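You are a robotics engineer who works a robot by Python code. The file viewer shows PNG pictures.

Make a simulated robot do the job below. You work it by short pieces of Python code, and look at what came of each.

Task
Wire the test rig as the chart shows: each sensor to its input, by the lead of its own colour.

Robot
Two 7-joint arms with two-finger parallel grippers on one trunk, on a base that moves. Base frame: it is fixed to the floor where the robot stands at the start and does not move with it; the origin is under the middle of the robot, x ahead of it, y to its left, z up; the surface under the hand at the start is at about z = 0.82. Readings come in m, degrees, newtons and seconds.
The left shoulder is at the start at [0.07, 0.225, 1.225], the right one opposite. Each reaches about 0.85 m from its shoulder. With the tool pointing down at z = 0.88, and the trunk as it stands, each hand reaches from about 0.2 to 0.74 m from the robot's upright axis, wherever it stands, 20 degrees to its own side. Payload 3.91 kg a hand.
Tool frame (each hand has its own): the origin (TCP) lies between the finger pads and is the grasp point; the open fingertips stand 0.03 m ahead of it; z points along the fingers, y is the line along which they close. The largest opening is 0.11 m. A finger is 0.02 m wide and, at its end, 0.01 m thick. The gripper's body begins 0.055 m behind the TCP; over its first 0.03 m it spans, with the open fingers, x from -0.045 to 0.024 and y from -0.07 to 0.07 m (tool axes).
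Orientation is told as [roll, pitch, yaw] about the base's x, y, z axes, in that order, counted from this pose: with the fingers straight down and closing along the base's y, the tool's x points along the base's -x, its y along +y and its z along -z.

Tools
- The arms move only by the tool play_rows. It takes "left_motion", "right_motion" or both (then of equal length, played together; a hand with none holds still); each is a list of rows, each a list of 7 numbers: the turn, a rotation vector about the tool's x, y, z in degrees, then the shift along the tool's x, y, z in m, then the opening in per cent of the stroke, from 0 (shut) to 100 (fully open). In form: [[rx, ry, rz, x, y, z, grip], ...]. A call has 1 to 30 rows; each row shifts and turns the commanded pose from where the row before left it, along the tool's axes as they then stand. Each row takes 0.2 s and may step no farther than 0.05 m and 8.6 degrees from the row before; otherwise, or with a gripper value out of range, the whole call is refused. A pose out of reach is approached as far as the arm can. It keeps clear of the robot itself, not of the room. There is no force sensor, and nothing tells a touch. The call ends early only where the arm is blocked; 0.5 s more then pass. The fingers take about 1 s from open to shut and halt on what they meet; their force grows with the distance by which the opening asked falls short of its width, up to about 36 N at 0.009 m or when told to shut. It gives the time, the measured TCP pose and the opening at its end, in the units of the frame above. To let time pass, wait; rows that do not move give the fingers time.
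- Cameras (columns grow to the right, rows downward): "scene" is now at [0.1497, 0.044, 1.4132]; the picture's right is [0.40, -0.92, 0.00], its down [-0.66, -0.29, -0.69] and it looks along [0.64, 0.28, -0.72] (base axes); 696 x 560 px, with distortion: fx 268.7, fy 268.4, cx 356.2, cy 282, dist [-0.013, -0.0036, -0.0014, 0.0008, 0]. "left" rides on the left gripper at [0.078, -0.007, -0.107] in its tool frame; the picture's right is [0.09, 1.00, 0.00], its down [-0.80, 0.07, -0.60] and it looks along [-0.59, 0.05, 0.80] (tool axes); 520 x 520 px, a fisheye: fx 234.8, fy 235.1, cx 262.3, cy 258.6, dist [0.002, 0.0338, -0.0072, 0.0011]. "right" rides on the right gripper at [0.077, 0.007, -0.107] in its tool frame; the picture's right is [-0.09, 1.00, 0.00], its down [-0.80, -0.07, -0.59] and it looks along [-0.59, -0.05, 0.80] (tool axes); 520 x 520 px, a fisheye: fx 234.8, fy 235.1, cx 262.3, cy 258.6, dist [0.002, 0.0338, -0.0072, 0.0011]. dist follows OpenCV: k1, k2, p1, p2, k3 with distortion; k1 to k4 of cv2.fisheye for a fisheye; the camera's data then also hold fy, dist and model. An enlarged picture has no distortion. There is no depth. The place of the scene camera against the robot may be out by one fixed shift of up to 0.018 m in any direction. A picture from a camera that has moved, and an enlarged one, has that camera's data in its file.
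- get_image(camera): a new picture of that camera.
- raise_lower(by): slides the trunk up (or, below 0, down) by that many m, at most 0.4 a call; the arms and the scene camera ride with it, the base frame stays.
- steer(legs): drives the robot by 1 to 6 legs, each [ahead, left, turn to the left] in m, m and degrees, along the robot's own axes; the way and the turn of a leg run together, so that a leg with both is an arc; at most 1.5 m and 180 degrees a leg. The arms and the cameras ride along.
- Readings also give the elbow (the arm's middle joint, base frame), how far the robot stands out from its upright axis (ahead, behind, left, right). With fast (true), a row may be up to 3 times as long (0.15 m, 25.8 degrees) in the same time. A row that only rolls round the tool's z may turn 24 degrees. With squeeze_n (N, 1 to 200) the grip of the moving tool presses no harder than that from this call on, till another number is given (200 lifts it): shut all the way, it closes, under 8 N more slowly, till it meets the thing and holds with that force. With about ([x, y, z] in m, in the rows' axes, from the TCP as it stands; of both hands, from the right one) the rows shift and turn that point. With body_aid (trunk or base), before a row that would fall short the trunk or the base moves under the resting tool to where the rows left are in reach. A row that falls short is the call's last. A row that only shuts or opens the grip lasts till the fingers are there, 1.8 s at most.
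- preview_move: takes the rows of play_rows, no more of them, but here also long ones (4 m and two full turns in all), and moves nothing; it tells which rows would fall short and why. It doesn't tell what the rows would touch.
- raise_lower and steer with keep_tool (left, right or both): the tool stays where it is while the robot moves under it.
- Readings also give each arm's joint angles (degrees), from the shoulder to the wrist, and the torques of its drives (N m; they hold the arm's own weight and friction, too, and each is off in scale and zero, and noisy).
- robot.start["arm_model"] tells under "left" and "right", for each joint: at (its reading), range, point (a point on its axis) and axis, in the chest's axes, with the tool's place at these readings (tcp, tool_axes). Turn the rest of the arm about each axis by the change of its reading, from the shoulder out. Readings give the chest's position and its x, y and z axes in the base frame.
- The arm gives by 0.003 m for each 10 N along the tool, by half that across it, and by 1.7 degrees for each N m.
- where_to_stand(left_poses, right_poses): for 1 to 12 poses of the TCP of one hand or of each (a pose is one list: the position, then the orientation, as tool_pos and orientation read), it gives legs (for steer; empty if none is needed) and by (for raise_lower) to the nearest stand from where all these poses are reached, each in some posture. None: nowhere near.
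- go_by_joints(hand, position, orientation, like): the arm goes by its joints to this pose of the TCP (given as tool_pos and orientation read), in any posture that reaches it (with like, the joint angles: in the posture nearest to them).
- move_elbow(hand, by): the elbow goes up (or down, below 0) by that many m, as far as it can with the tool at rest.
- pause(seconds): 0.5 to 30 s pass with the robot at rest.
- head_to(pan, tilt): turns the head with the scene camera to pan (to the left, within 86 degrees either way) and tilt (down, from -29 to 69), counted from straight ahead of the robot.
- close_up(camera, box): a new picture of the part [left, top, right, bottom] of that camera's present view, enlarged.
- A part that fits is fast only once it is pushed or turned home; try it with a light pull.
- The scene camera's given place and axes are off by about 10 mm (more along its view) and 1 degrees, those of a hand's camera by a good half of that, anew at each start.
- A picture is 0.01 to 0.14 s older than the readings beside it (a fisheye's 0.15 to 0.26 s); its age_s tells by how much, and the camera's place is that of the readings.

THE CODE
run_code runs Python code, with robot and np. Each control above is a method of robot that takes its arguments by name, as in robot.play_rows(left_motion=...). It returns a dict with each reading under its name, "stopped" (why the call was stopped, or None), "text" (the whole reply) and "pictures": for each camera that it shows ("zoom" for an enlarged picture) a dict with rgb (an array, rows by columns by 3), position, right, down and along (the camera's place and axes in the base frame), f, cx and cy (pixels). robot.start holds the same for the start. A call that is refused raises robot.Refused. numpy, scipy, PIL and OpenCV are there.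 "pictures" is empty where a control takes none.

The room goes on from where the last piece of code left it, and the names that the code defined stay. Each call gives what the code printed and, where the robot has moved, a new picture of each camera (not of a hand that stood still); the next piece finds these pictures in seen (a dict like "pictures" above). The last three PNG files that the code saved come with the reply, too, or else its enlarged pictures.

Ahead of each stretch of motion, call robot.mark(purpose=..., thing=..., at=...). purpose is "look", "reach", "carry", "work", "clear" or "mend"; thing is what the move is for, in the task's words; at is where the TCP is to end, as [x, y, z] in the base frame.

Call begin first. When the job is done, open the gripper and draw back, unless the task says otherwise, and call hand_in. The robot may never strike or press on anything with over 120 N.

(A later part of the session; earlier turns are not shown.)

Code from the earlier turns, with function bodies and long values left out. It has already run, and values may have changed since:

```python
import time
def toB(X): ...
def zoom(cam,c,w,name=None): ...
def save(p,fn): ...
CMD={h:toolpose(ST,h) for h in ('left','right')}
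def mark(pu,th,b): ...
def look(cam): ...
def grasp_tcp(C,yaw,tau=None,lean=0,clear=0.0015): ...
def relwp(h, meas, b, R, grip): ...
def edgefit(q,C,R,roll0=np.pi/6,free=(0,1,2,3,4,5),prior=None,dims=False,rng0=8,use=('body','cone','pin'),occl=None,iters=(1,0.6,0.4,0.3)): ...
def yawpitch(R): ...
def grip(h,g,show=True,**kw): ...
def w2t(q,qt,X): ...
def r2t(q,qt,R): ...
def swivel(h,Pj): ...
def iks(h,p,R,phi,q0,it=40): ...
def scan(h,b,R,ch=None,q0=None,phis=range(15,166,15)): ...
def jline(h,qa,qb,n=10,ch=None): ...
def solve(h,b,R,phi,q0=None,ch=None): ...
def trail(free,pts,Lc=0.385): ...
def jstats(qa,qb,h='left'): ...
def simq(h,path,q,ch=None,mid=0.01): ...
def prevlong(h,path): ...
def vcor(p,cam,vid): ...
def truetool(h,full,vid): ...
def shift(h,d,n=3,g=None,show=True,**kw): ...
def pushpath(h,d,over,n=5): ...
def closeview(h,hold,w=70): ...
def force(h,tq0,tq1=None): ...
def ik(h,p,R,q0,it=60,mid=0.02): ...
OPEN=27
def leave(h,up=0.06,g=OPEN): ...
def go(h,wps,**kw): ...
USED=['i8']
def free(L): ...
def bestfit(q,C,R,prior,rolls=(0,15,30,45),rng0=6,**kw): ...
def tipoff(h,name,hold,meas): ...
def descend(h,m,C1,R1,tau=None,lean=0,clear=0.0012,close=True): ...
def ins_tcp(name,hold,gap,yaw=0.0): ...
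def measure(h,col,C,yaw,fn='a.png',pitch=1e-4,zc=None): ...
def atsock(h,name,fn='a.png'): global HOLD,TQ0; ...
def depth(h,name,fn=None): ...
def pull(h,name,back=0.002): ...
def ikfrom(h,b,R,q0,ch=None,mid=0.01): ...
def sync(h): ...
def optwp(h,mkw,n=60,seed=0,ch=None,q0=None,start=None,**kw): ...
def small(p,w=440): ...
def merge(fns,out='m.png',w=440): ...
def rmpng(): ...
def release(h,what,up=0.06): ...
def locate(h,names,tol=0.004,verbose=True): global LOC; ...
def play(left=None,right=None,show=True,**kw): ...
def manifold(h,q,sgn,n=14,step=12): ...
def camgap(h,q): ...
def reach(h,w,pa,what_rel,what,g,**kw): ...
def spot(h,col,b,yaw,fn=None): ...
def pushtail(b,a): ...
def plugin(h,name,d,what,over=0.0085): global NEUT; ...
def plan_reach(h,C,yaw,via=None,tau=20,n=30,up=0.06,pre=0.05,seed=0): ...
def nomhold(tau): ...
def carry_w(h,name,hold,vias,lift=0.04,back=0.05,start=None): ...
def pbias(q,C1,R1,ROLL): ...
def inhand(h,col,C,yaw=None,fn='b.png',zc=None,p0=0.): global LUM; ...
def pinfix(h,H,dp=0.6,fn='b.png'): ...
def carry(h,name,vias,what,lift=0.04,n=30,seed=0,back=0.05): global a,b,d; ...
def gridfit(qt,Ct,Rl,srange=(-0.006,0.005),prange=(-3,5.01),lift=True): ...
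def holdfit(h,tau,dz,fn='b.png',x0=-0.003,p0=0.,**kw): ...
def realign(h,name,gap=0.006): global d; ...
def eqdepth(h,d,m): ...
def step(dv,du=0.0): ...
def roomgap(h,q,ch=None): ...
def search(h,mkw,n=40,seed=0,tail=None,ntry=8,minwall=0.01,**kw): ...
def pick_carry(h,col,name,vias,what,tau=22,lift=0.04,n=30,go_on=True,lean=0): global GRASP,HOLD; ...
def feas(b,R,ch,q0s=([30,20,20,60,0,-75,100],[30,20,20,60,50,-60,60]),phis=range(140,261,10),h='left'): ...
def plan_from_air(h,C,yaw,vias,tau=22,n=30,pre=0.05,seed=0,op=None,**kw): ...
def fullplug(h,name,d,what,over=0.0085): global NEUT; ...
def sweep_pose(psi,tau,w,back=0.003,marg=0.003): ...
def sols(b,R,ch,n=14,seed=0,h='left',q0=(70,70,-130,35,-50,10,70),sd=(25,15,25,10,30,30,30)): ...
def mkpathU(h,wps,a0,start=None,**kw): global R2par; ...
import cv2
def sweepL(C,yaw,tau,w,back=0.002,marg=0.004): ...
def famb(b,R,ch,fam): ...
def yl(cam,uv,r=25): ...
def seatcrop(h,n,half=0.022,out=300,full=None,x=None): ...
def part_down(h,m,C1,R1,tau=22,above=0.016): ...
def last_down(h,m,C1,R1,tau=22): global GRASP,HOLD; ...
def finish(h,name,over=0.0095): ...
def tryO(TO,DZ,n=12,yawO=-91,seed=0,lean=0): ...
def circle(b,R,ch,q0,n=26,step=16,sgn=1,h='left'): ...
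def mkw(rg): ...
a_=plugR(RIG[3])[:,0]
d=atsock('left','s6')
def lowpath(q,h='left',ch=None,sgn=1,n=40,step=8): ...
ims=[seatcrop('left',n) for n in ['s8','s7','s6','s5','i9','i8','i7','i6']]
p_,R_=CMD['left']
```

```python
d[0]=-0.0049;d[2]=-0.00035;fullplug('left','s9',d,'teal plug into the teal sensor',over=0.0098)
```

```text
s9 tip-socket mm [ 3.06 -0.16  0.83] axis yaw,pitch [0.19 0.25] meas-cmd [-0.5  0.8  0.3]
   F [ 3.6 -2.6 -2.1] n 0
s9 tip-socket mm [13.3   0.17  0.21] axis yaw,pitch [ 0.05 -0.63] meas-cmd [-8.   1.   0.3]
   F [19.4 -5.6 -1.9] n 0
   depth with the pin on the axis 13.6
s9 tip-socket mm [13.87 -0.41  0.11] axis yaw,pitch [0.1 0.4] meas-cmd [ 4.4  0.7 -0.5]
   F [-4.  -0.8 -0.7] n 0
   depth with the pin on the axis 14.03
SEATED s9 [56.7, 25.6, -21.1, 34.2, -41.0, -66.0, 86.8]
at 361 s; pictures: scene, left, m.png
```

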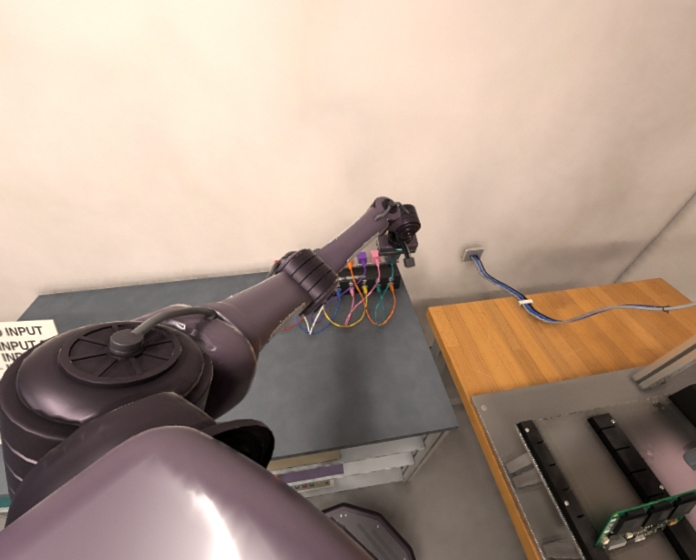

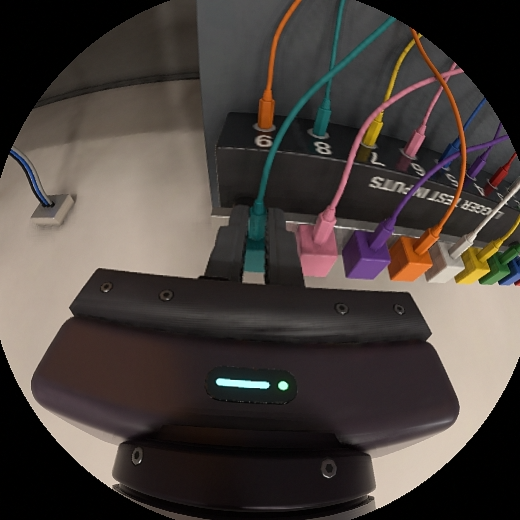

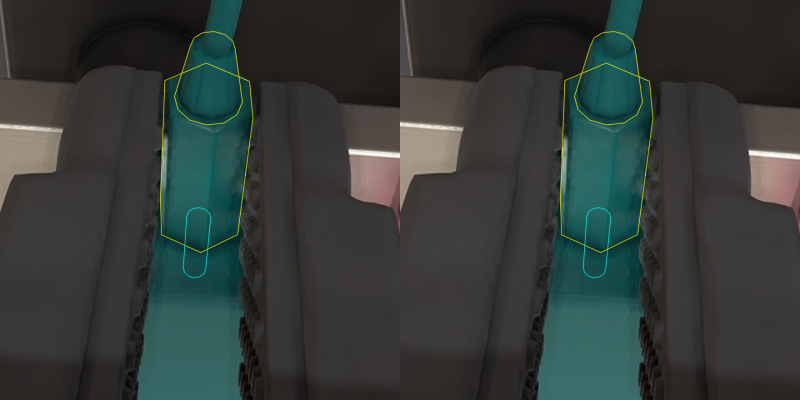

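```python
rmpng();b0=toB(CMD['left'][0]);end=np.array([0.72,-0.21,1.08])
release('left','teal plug in the teal sensor',0.05);mark('clear','hand clear of the rig',end)
def mkw(rg): return [(b0+[-0.006,0,0.06],(0,24,0),OPEN),(end,(0,rg.uniform(28,40),rg.uniform(-8,0)),100)]
o=search('left',mkw,10,0,rnd=[0.03])
if o: play(left=o[1])
```

```text
path 9 rows, margin 12 camgap 0.115 elbow z 1.03 chart,wall [0.404 0.146] q end [  12.    7.   30.  118.  -66. -100.   84.] [[0, 24, 0], [0.0, 38.0, -4.0]]
t 364.3 stopped None
  left B [ 0.7188 -0.2078  1.0792] ori [ -4.7    -38.3      3.0154] w 0.11 q [11.5, 6.9, 30.7, 118.5, -66.3, -100.4, 84.0] elb [ 0.3872 -0.046   1.0358]
  robot B [ 0.085  -0.1028] -51.3 chest z 1.3204
   left meas-cmd mm [-1.2  2.2 -0.8]
at 364 s; pictures: scene, left
```

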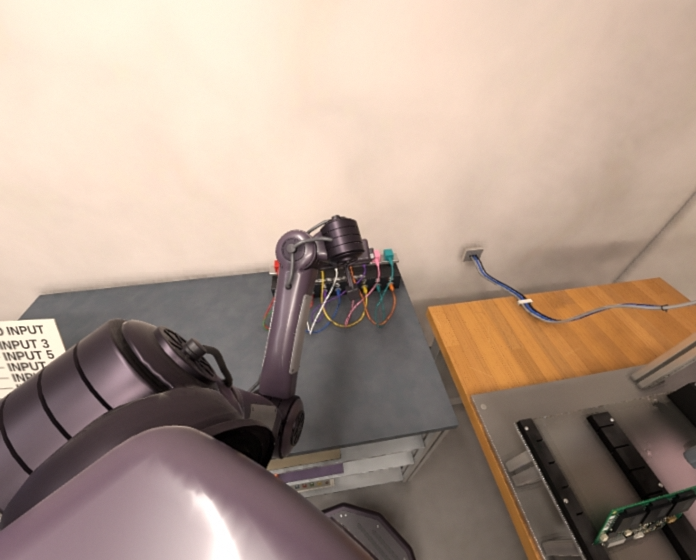

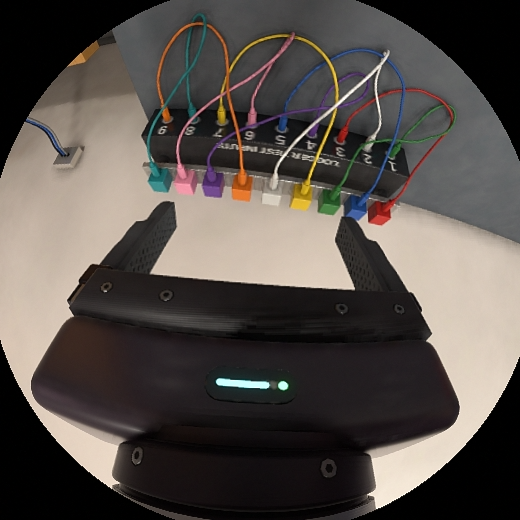

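```python
rmpng();time.sleep(1.5);m=locate('left',[])
ims=[seatcrop('left',n,out=240) for n in [f's{k}' for k in range(1,10)]+[f'i{k}' for k in range(1,10)]]
save(np.vstack([np.hstack(ims[i:i+6]) for i in (0,6,12)]),'a.png')
z=zoom('left',(275,120),340);Image_=z['rgb'][::-1,::-1].copy();save(cv2.resize(Image_,(900,900),interpolation=cv2.INTER_CUBIC),'b.png')
c_=robot.start['pictures']['scene']['rgb'][200:360,10:210];save(cv2.resize(c_,None,fx=4,fy=4,interpolation=cv2.INTER_CUBIC),'c.png');print(sorted(USED),len(USED))
```

```text
locate [] res None corr [-0.  -0.  -0.   0.4  0.5 -0.7]
['i1', 'i2', 'i3', 'i4', 'i5', 'i6', 'i7', 'i8', 'i9', 's1', 's2', 's3', 's4', 's5', 's6', 's7', 's8', 's9'] 18
at 364 s; pictures: a.png, b.png, c.png
```

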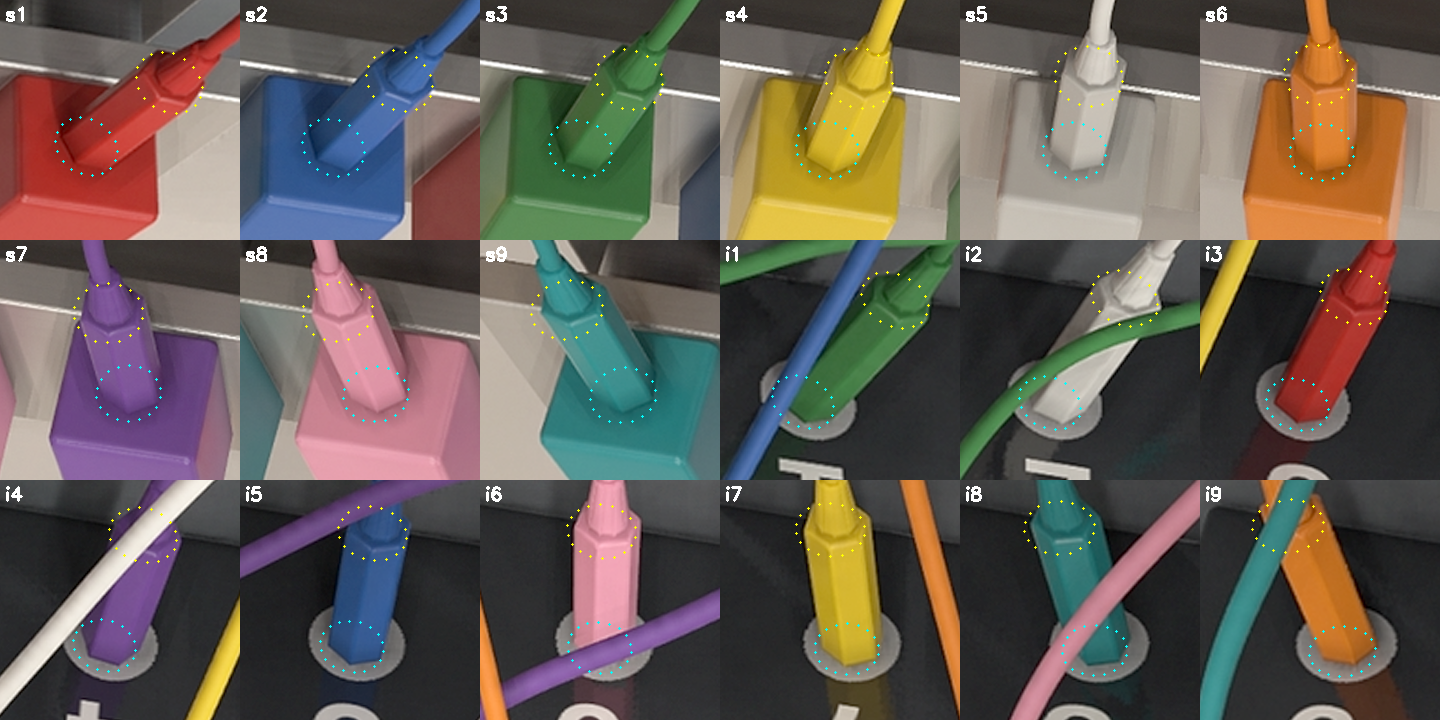

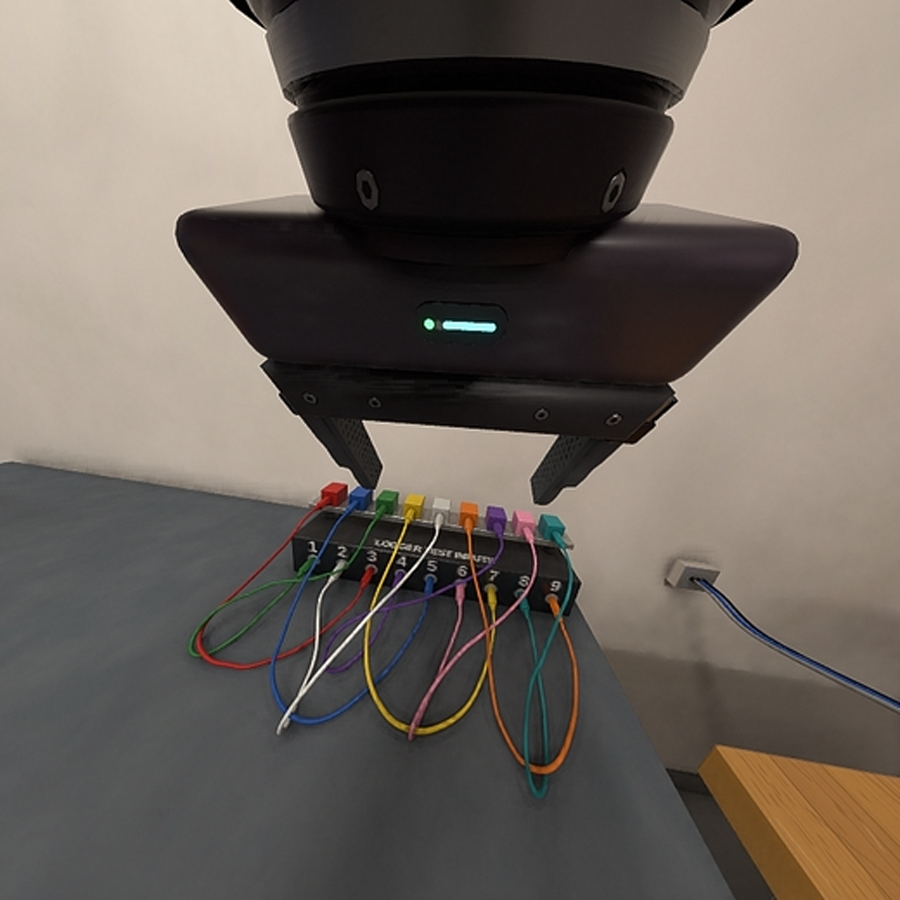

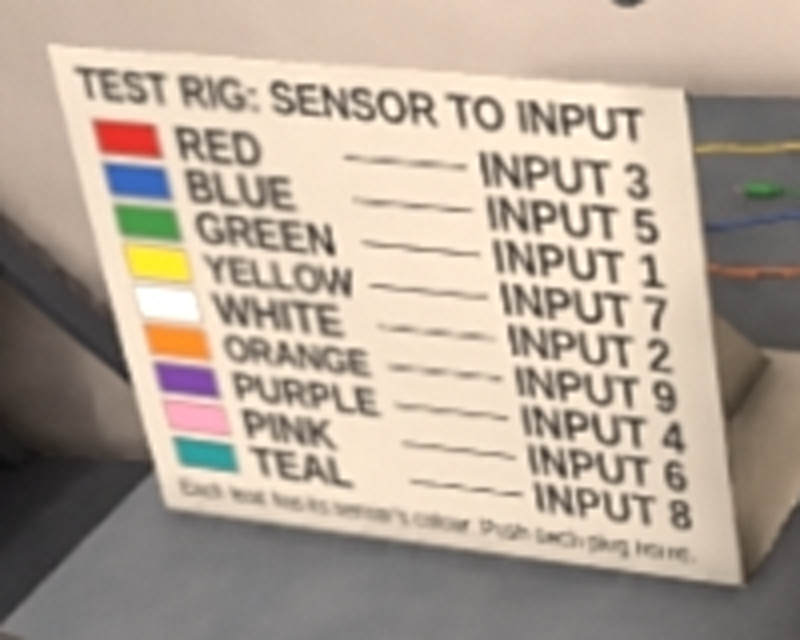

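Request:
hand_in()

```text
Handed in.
```

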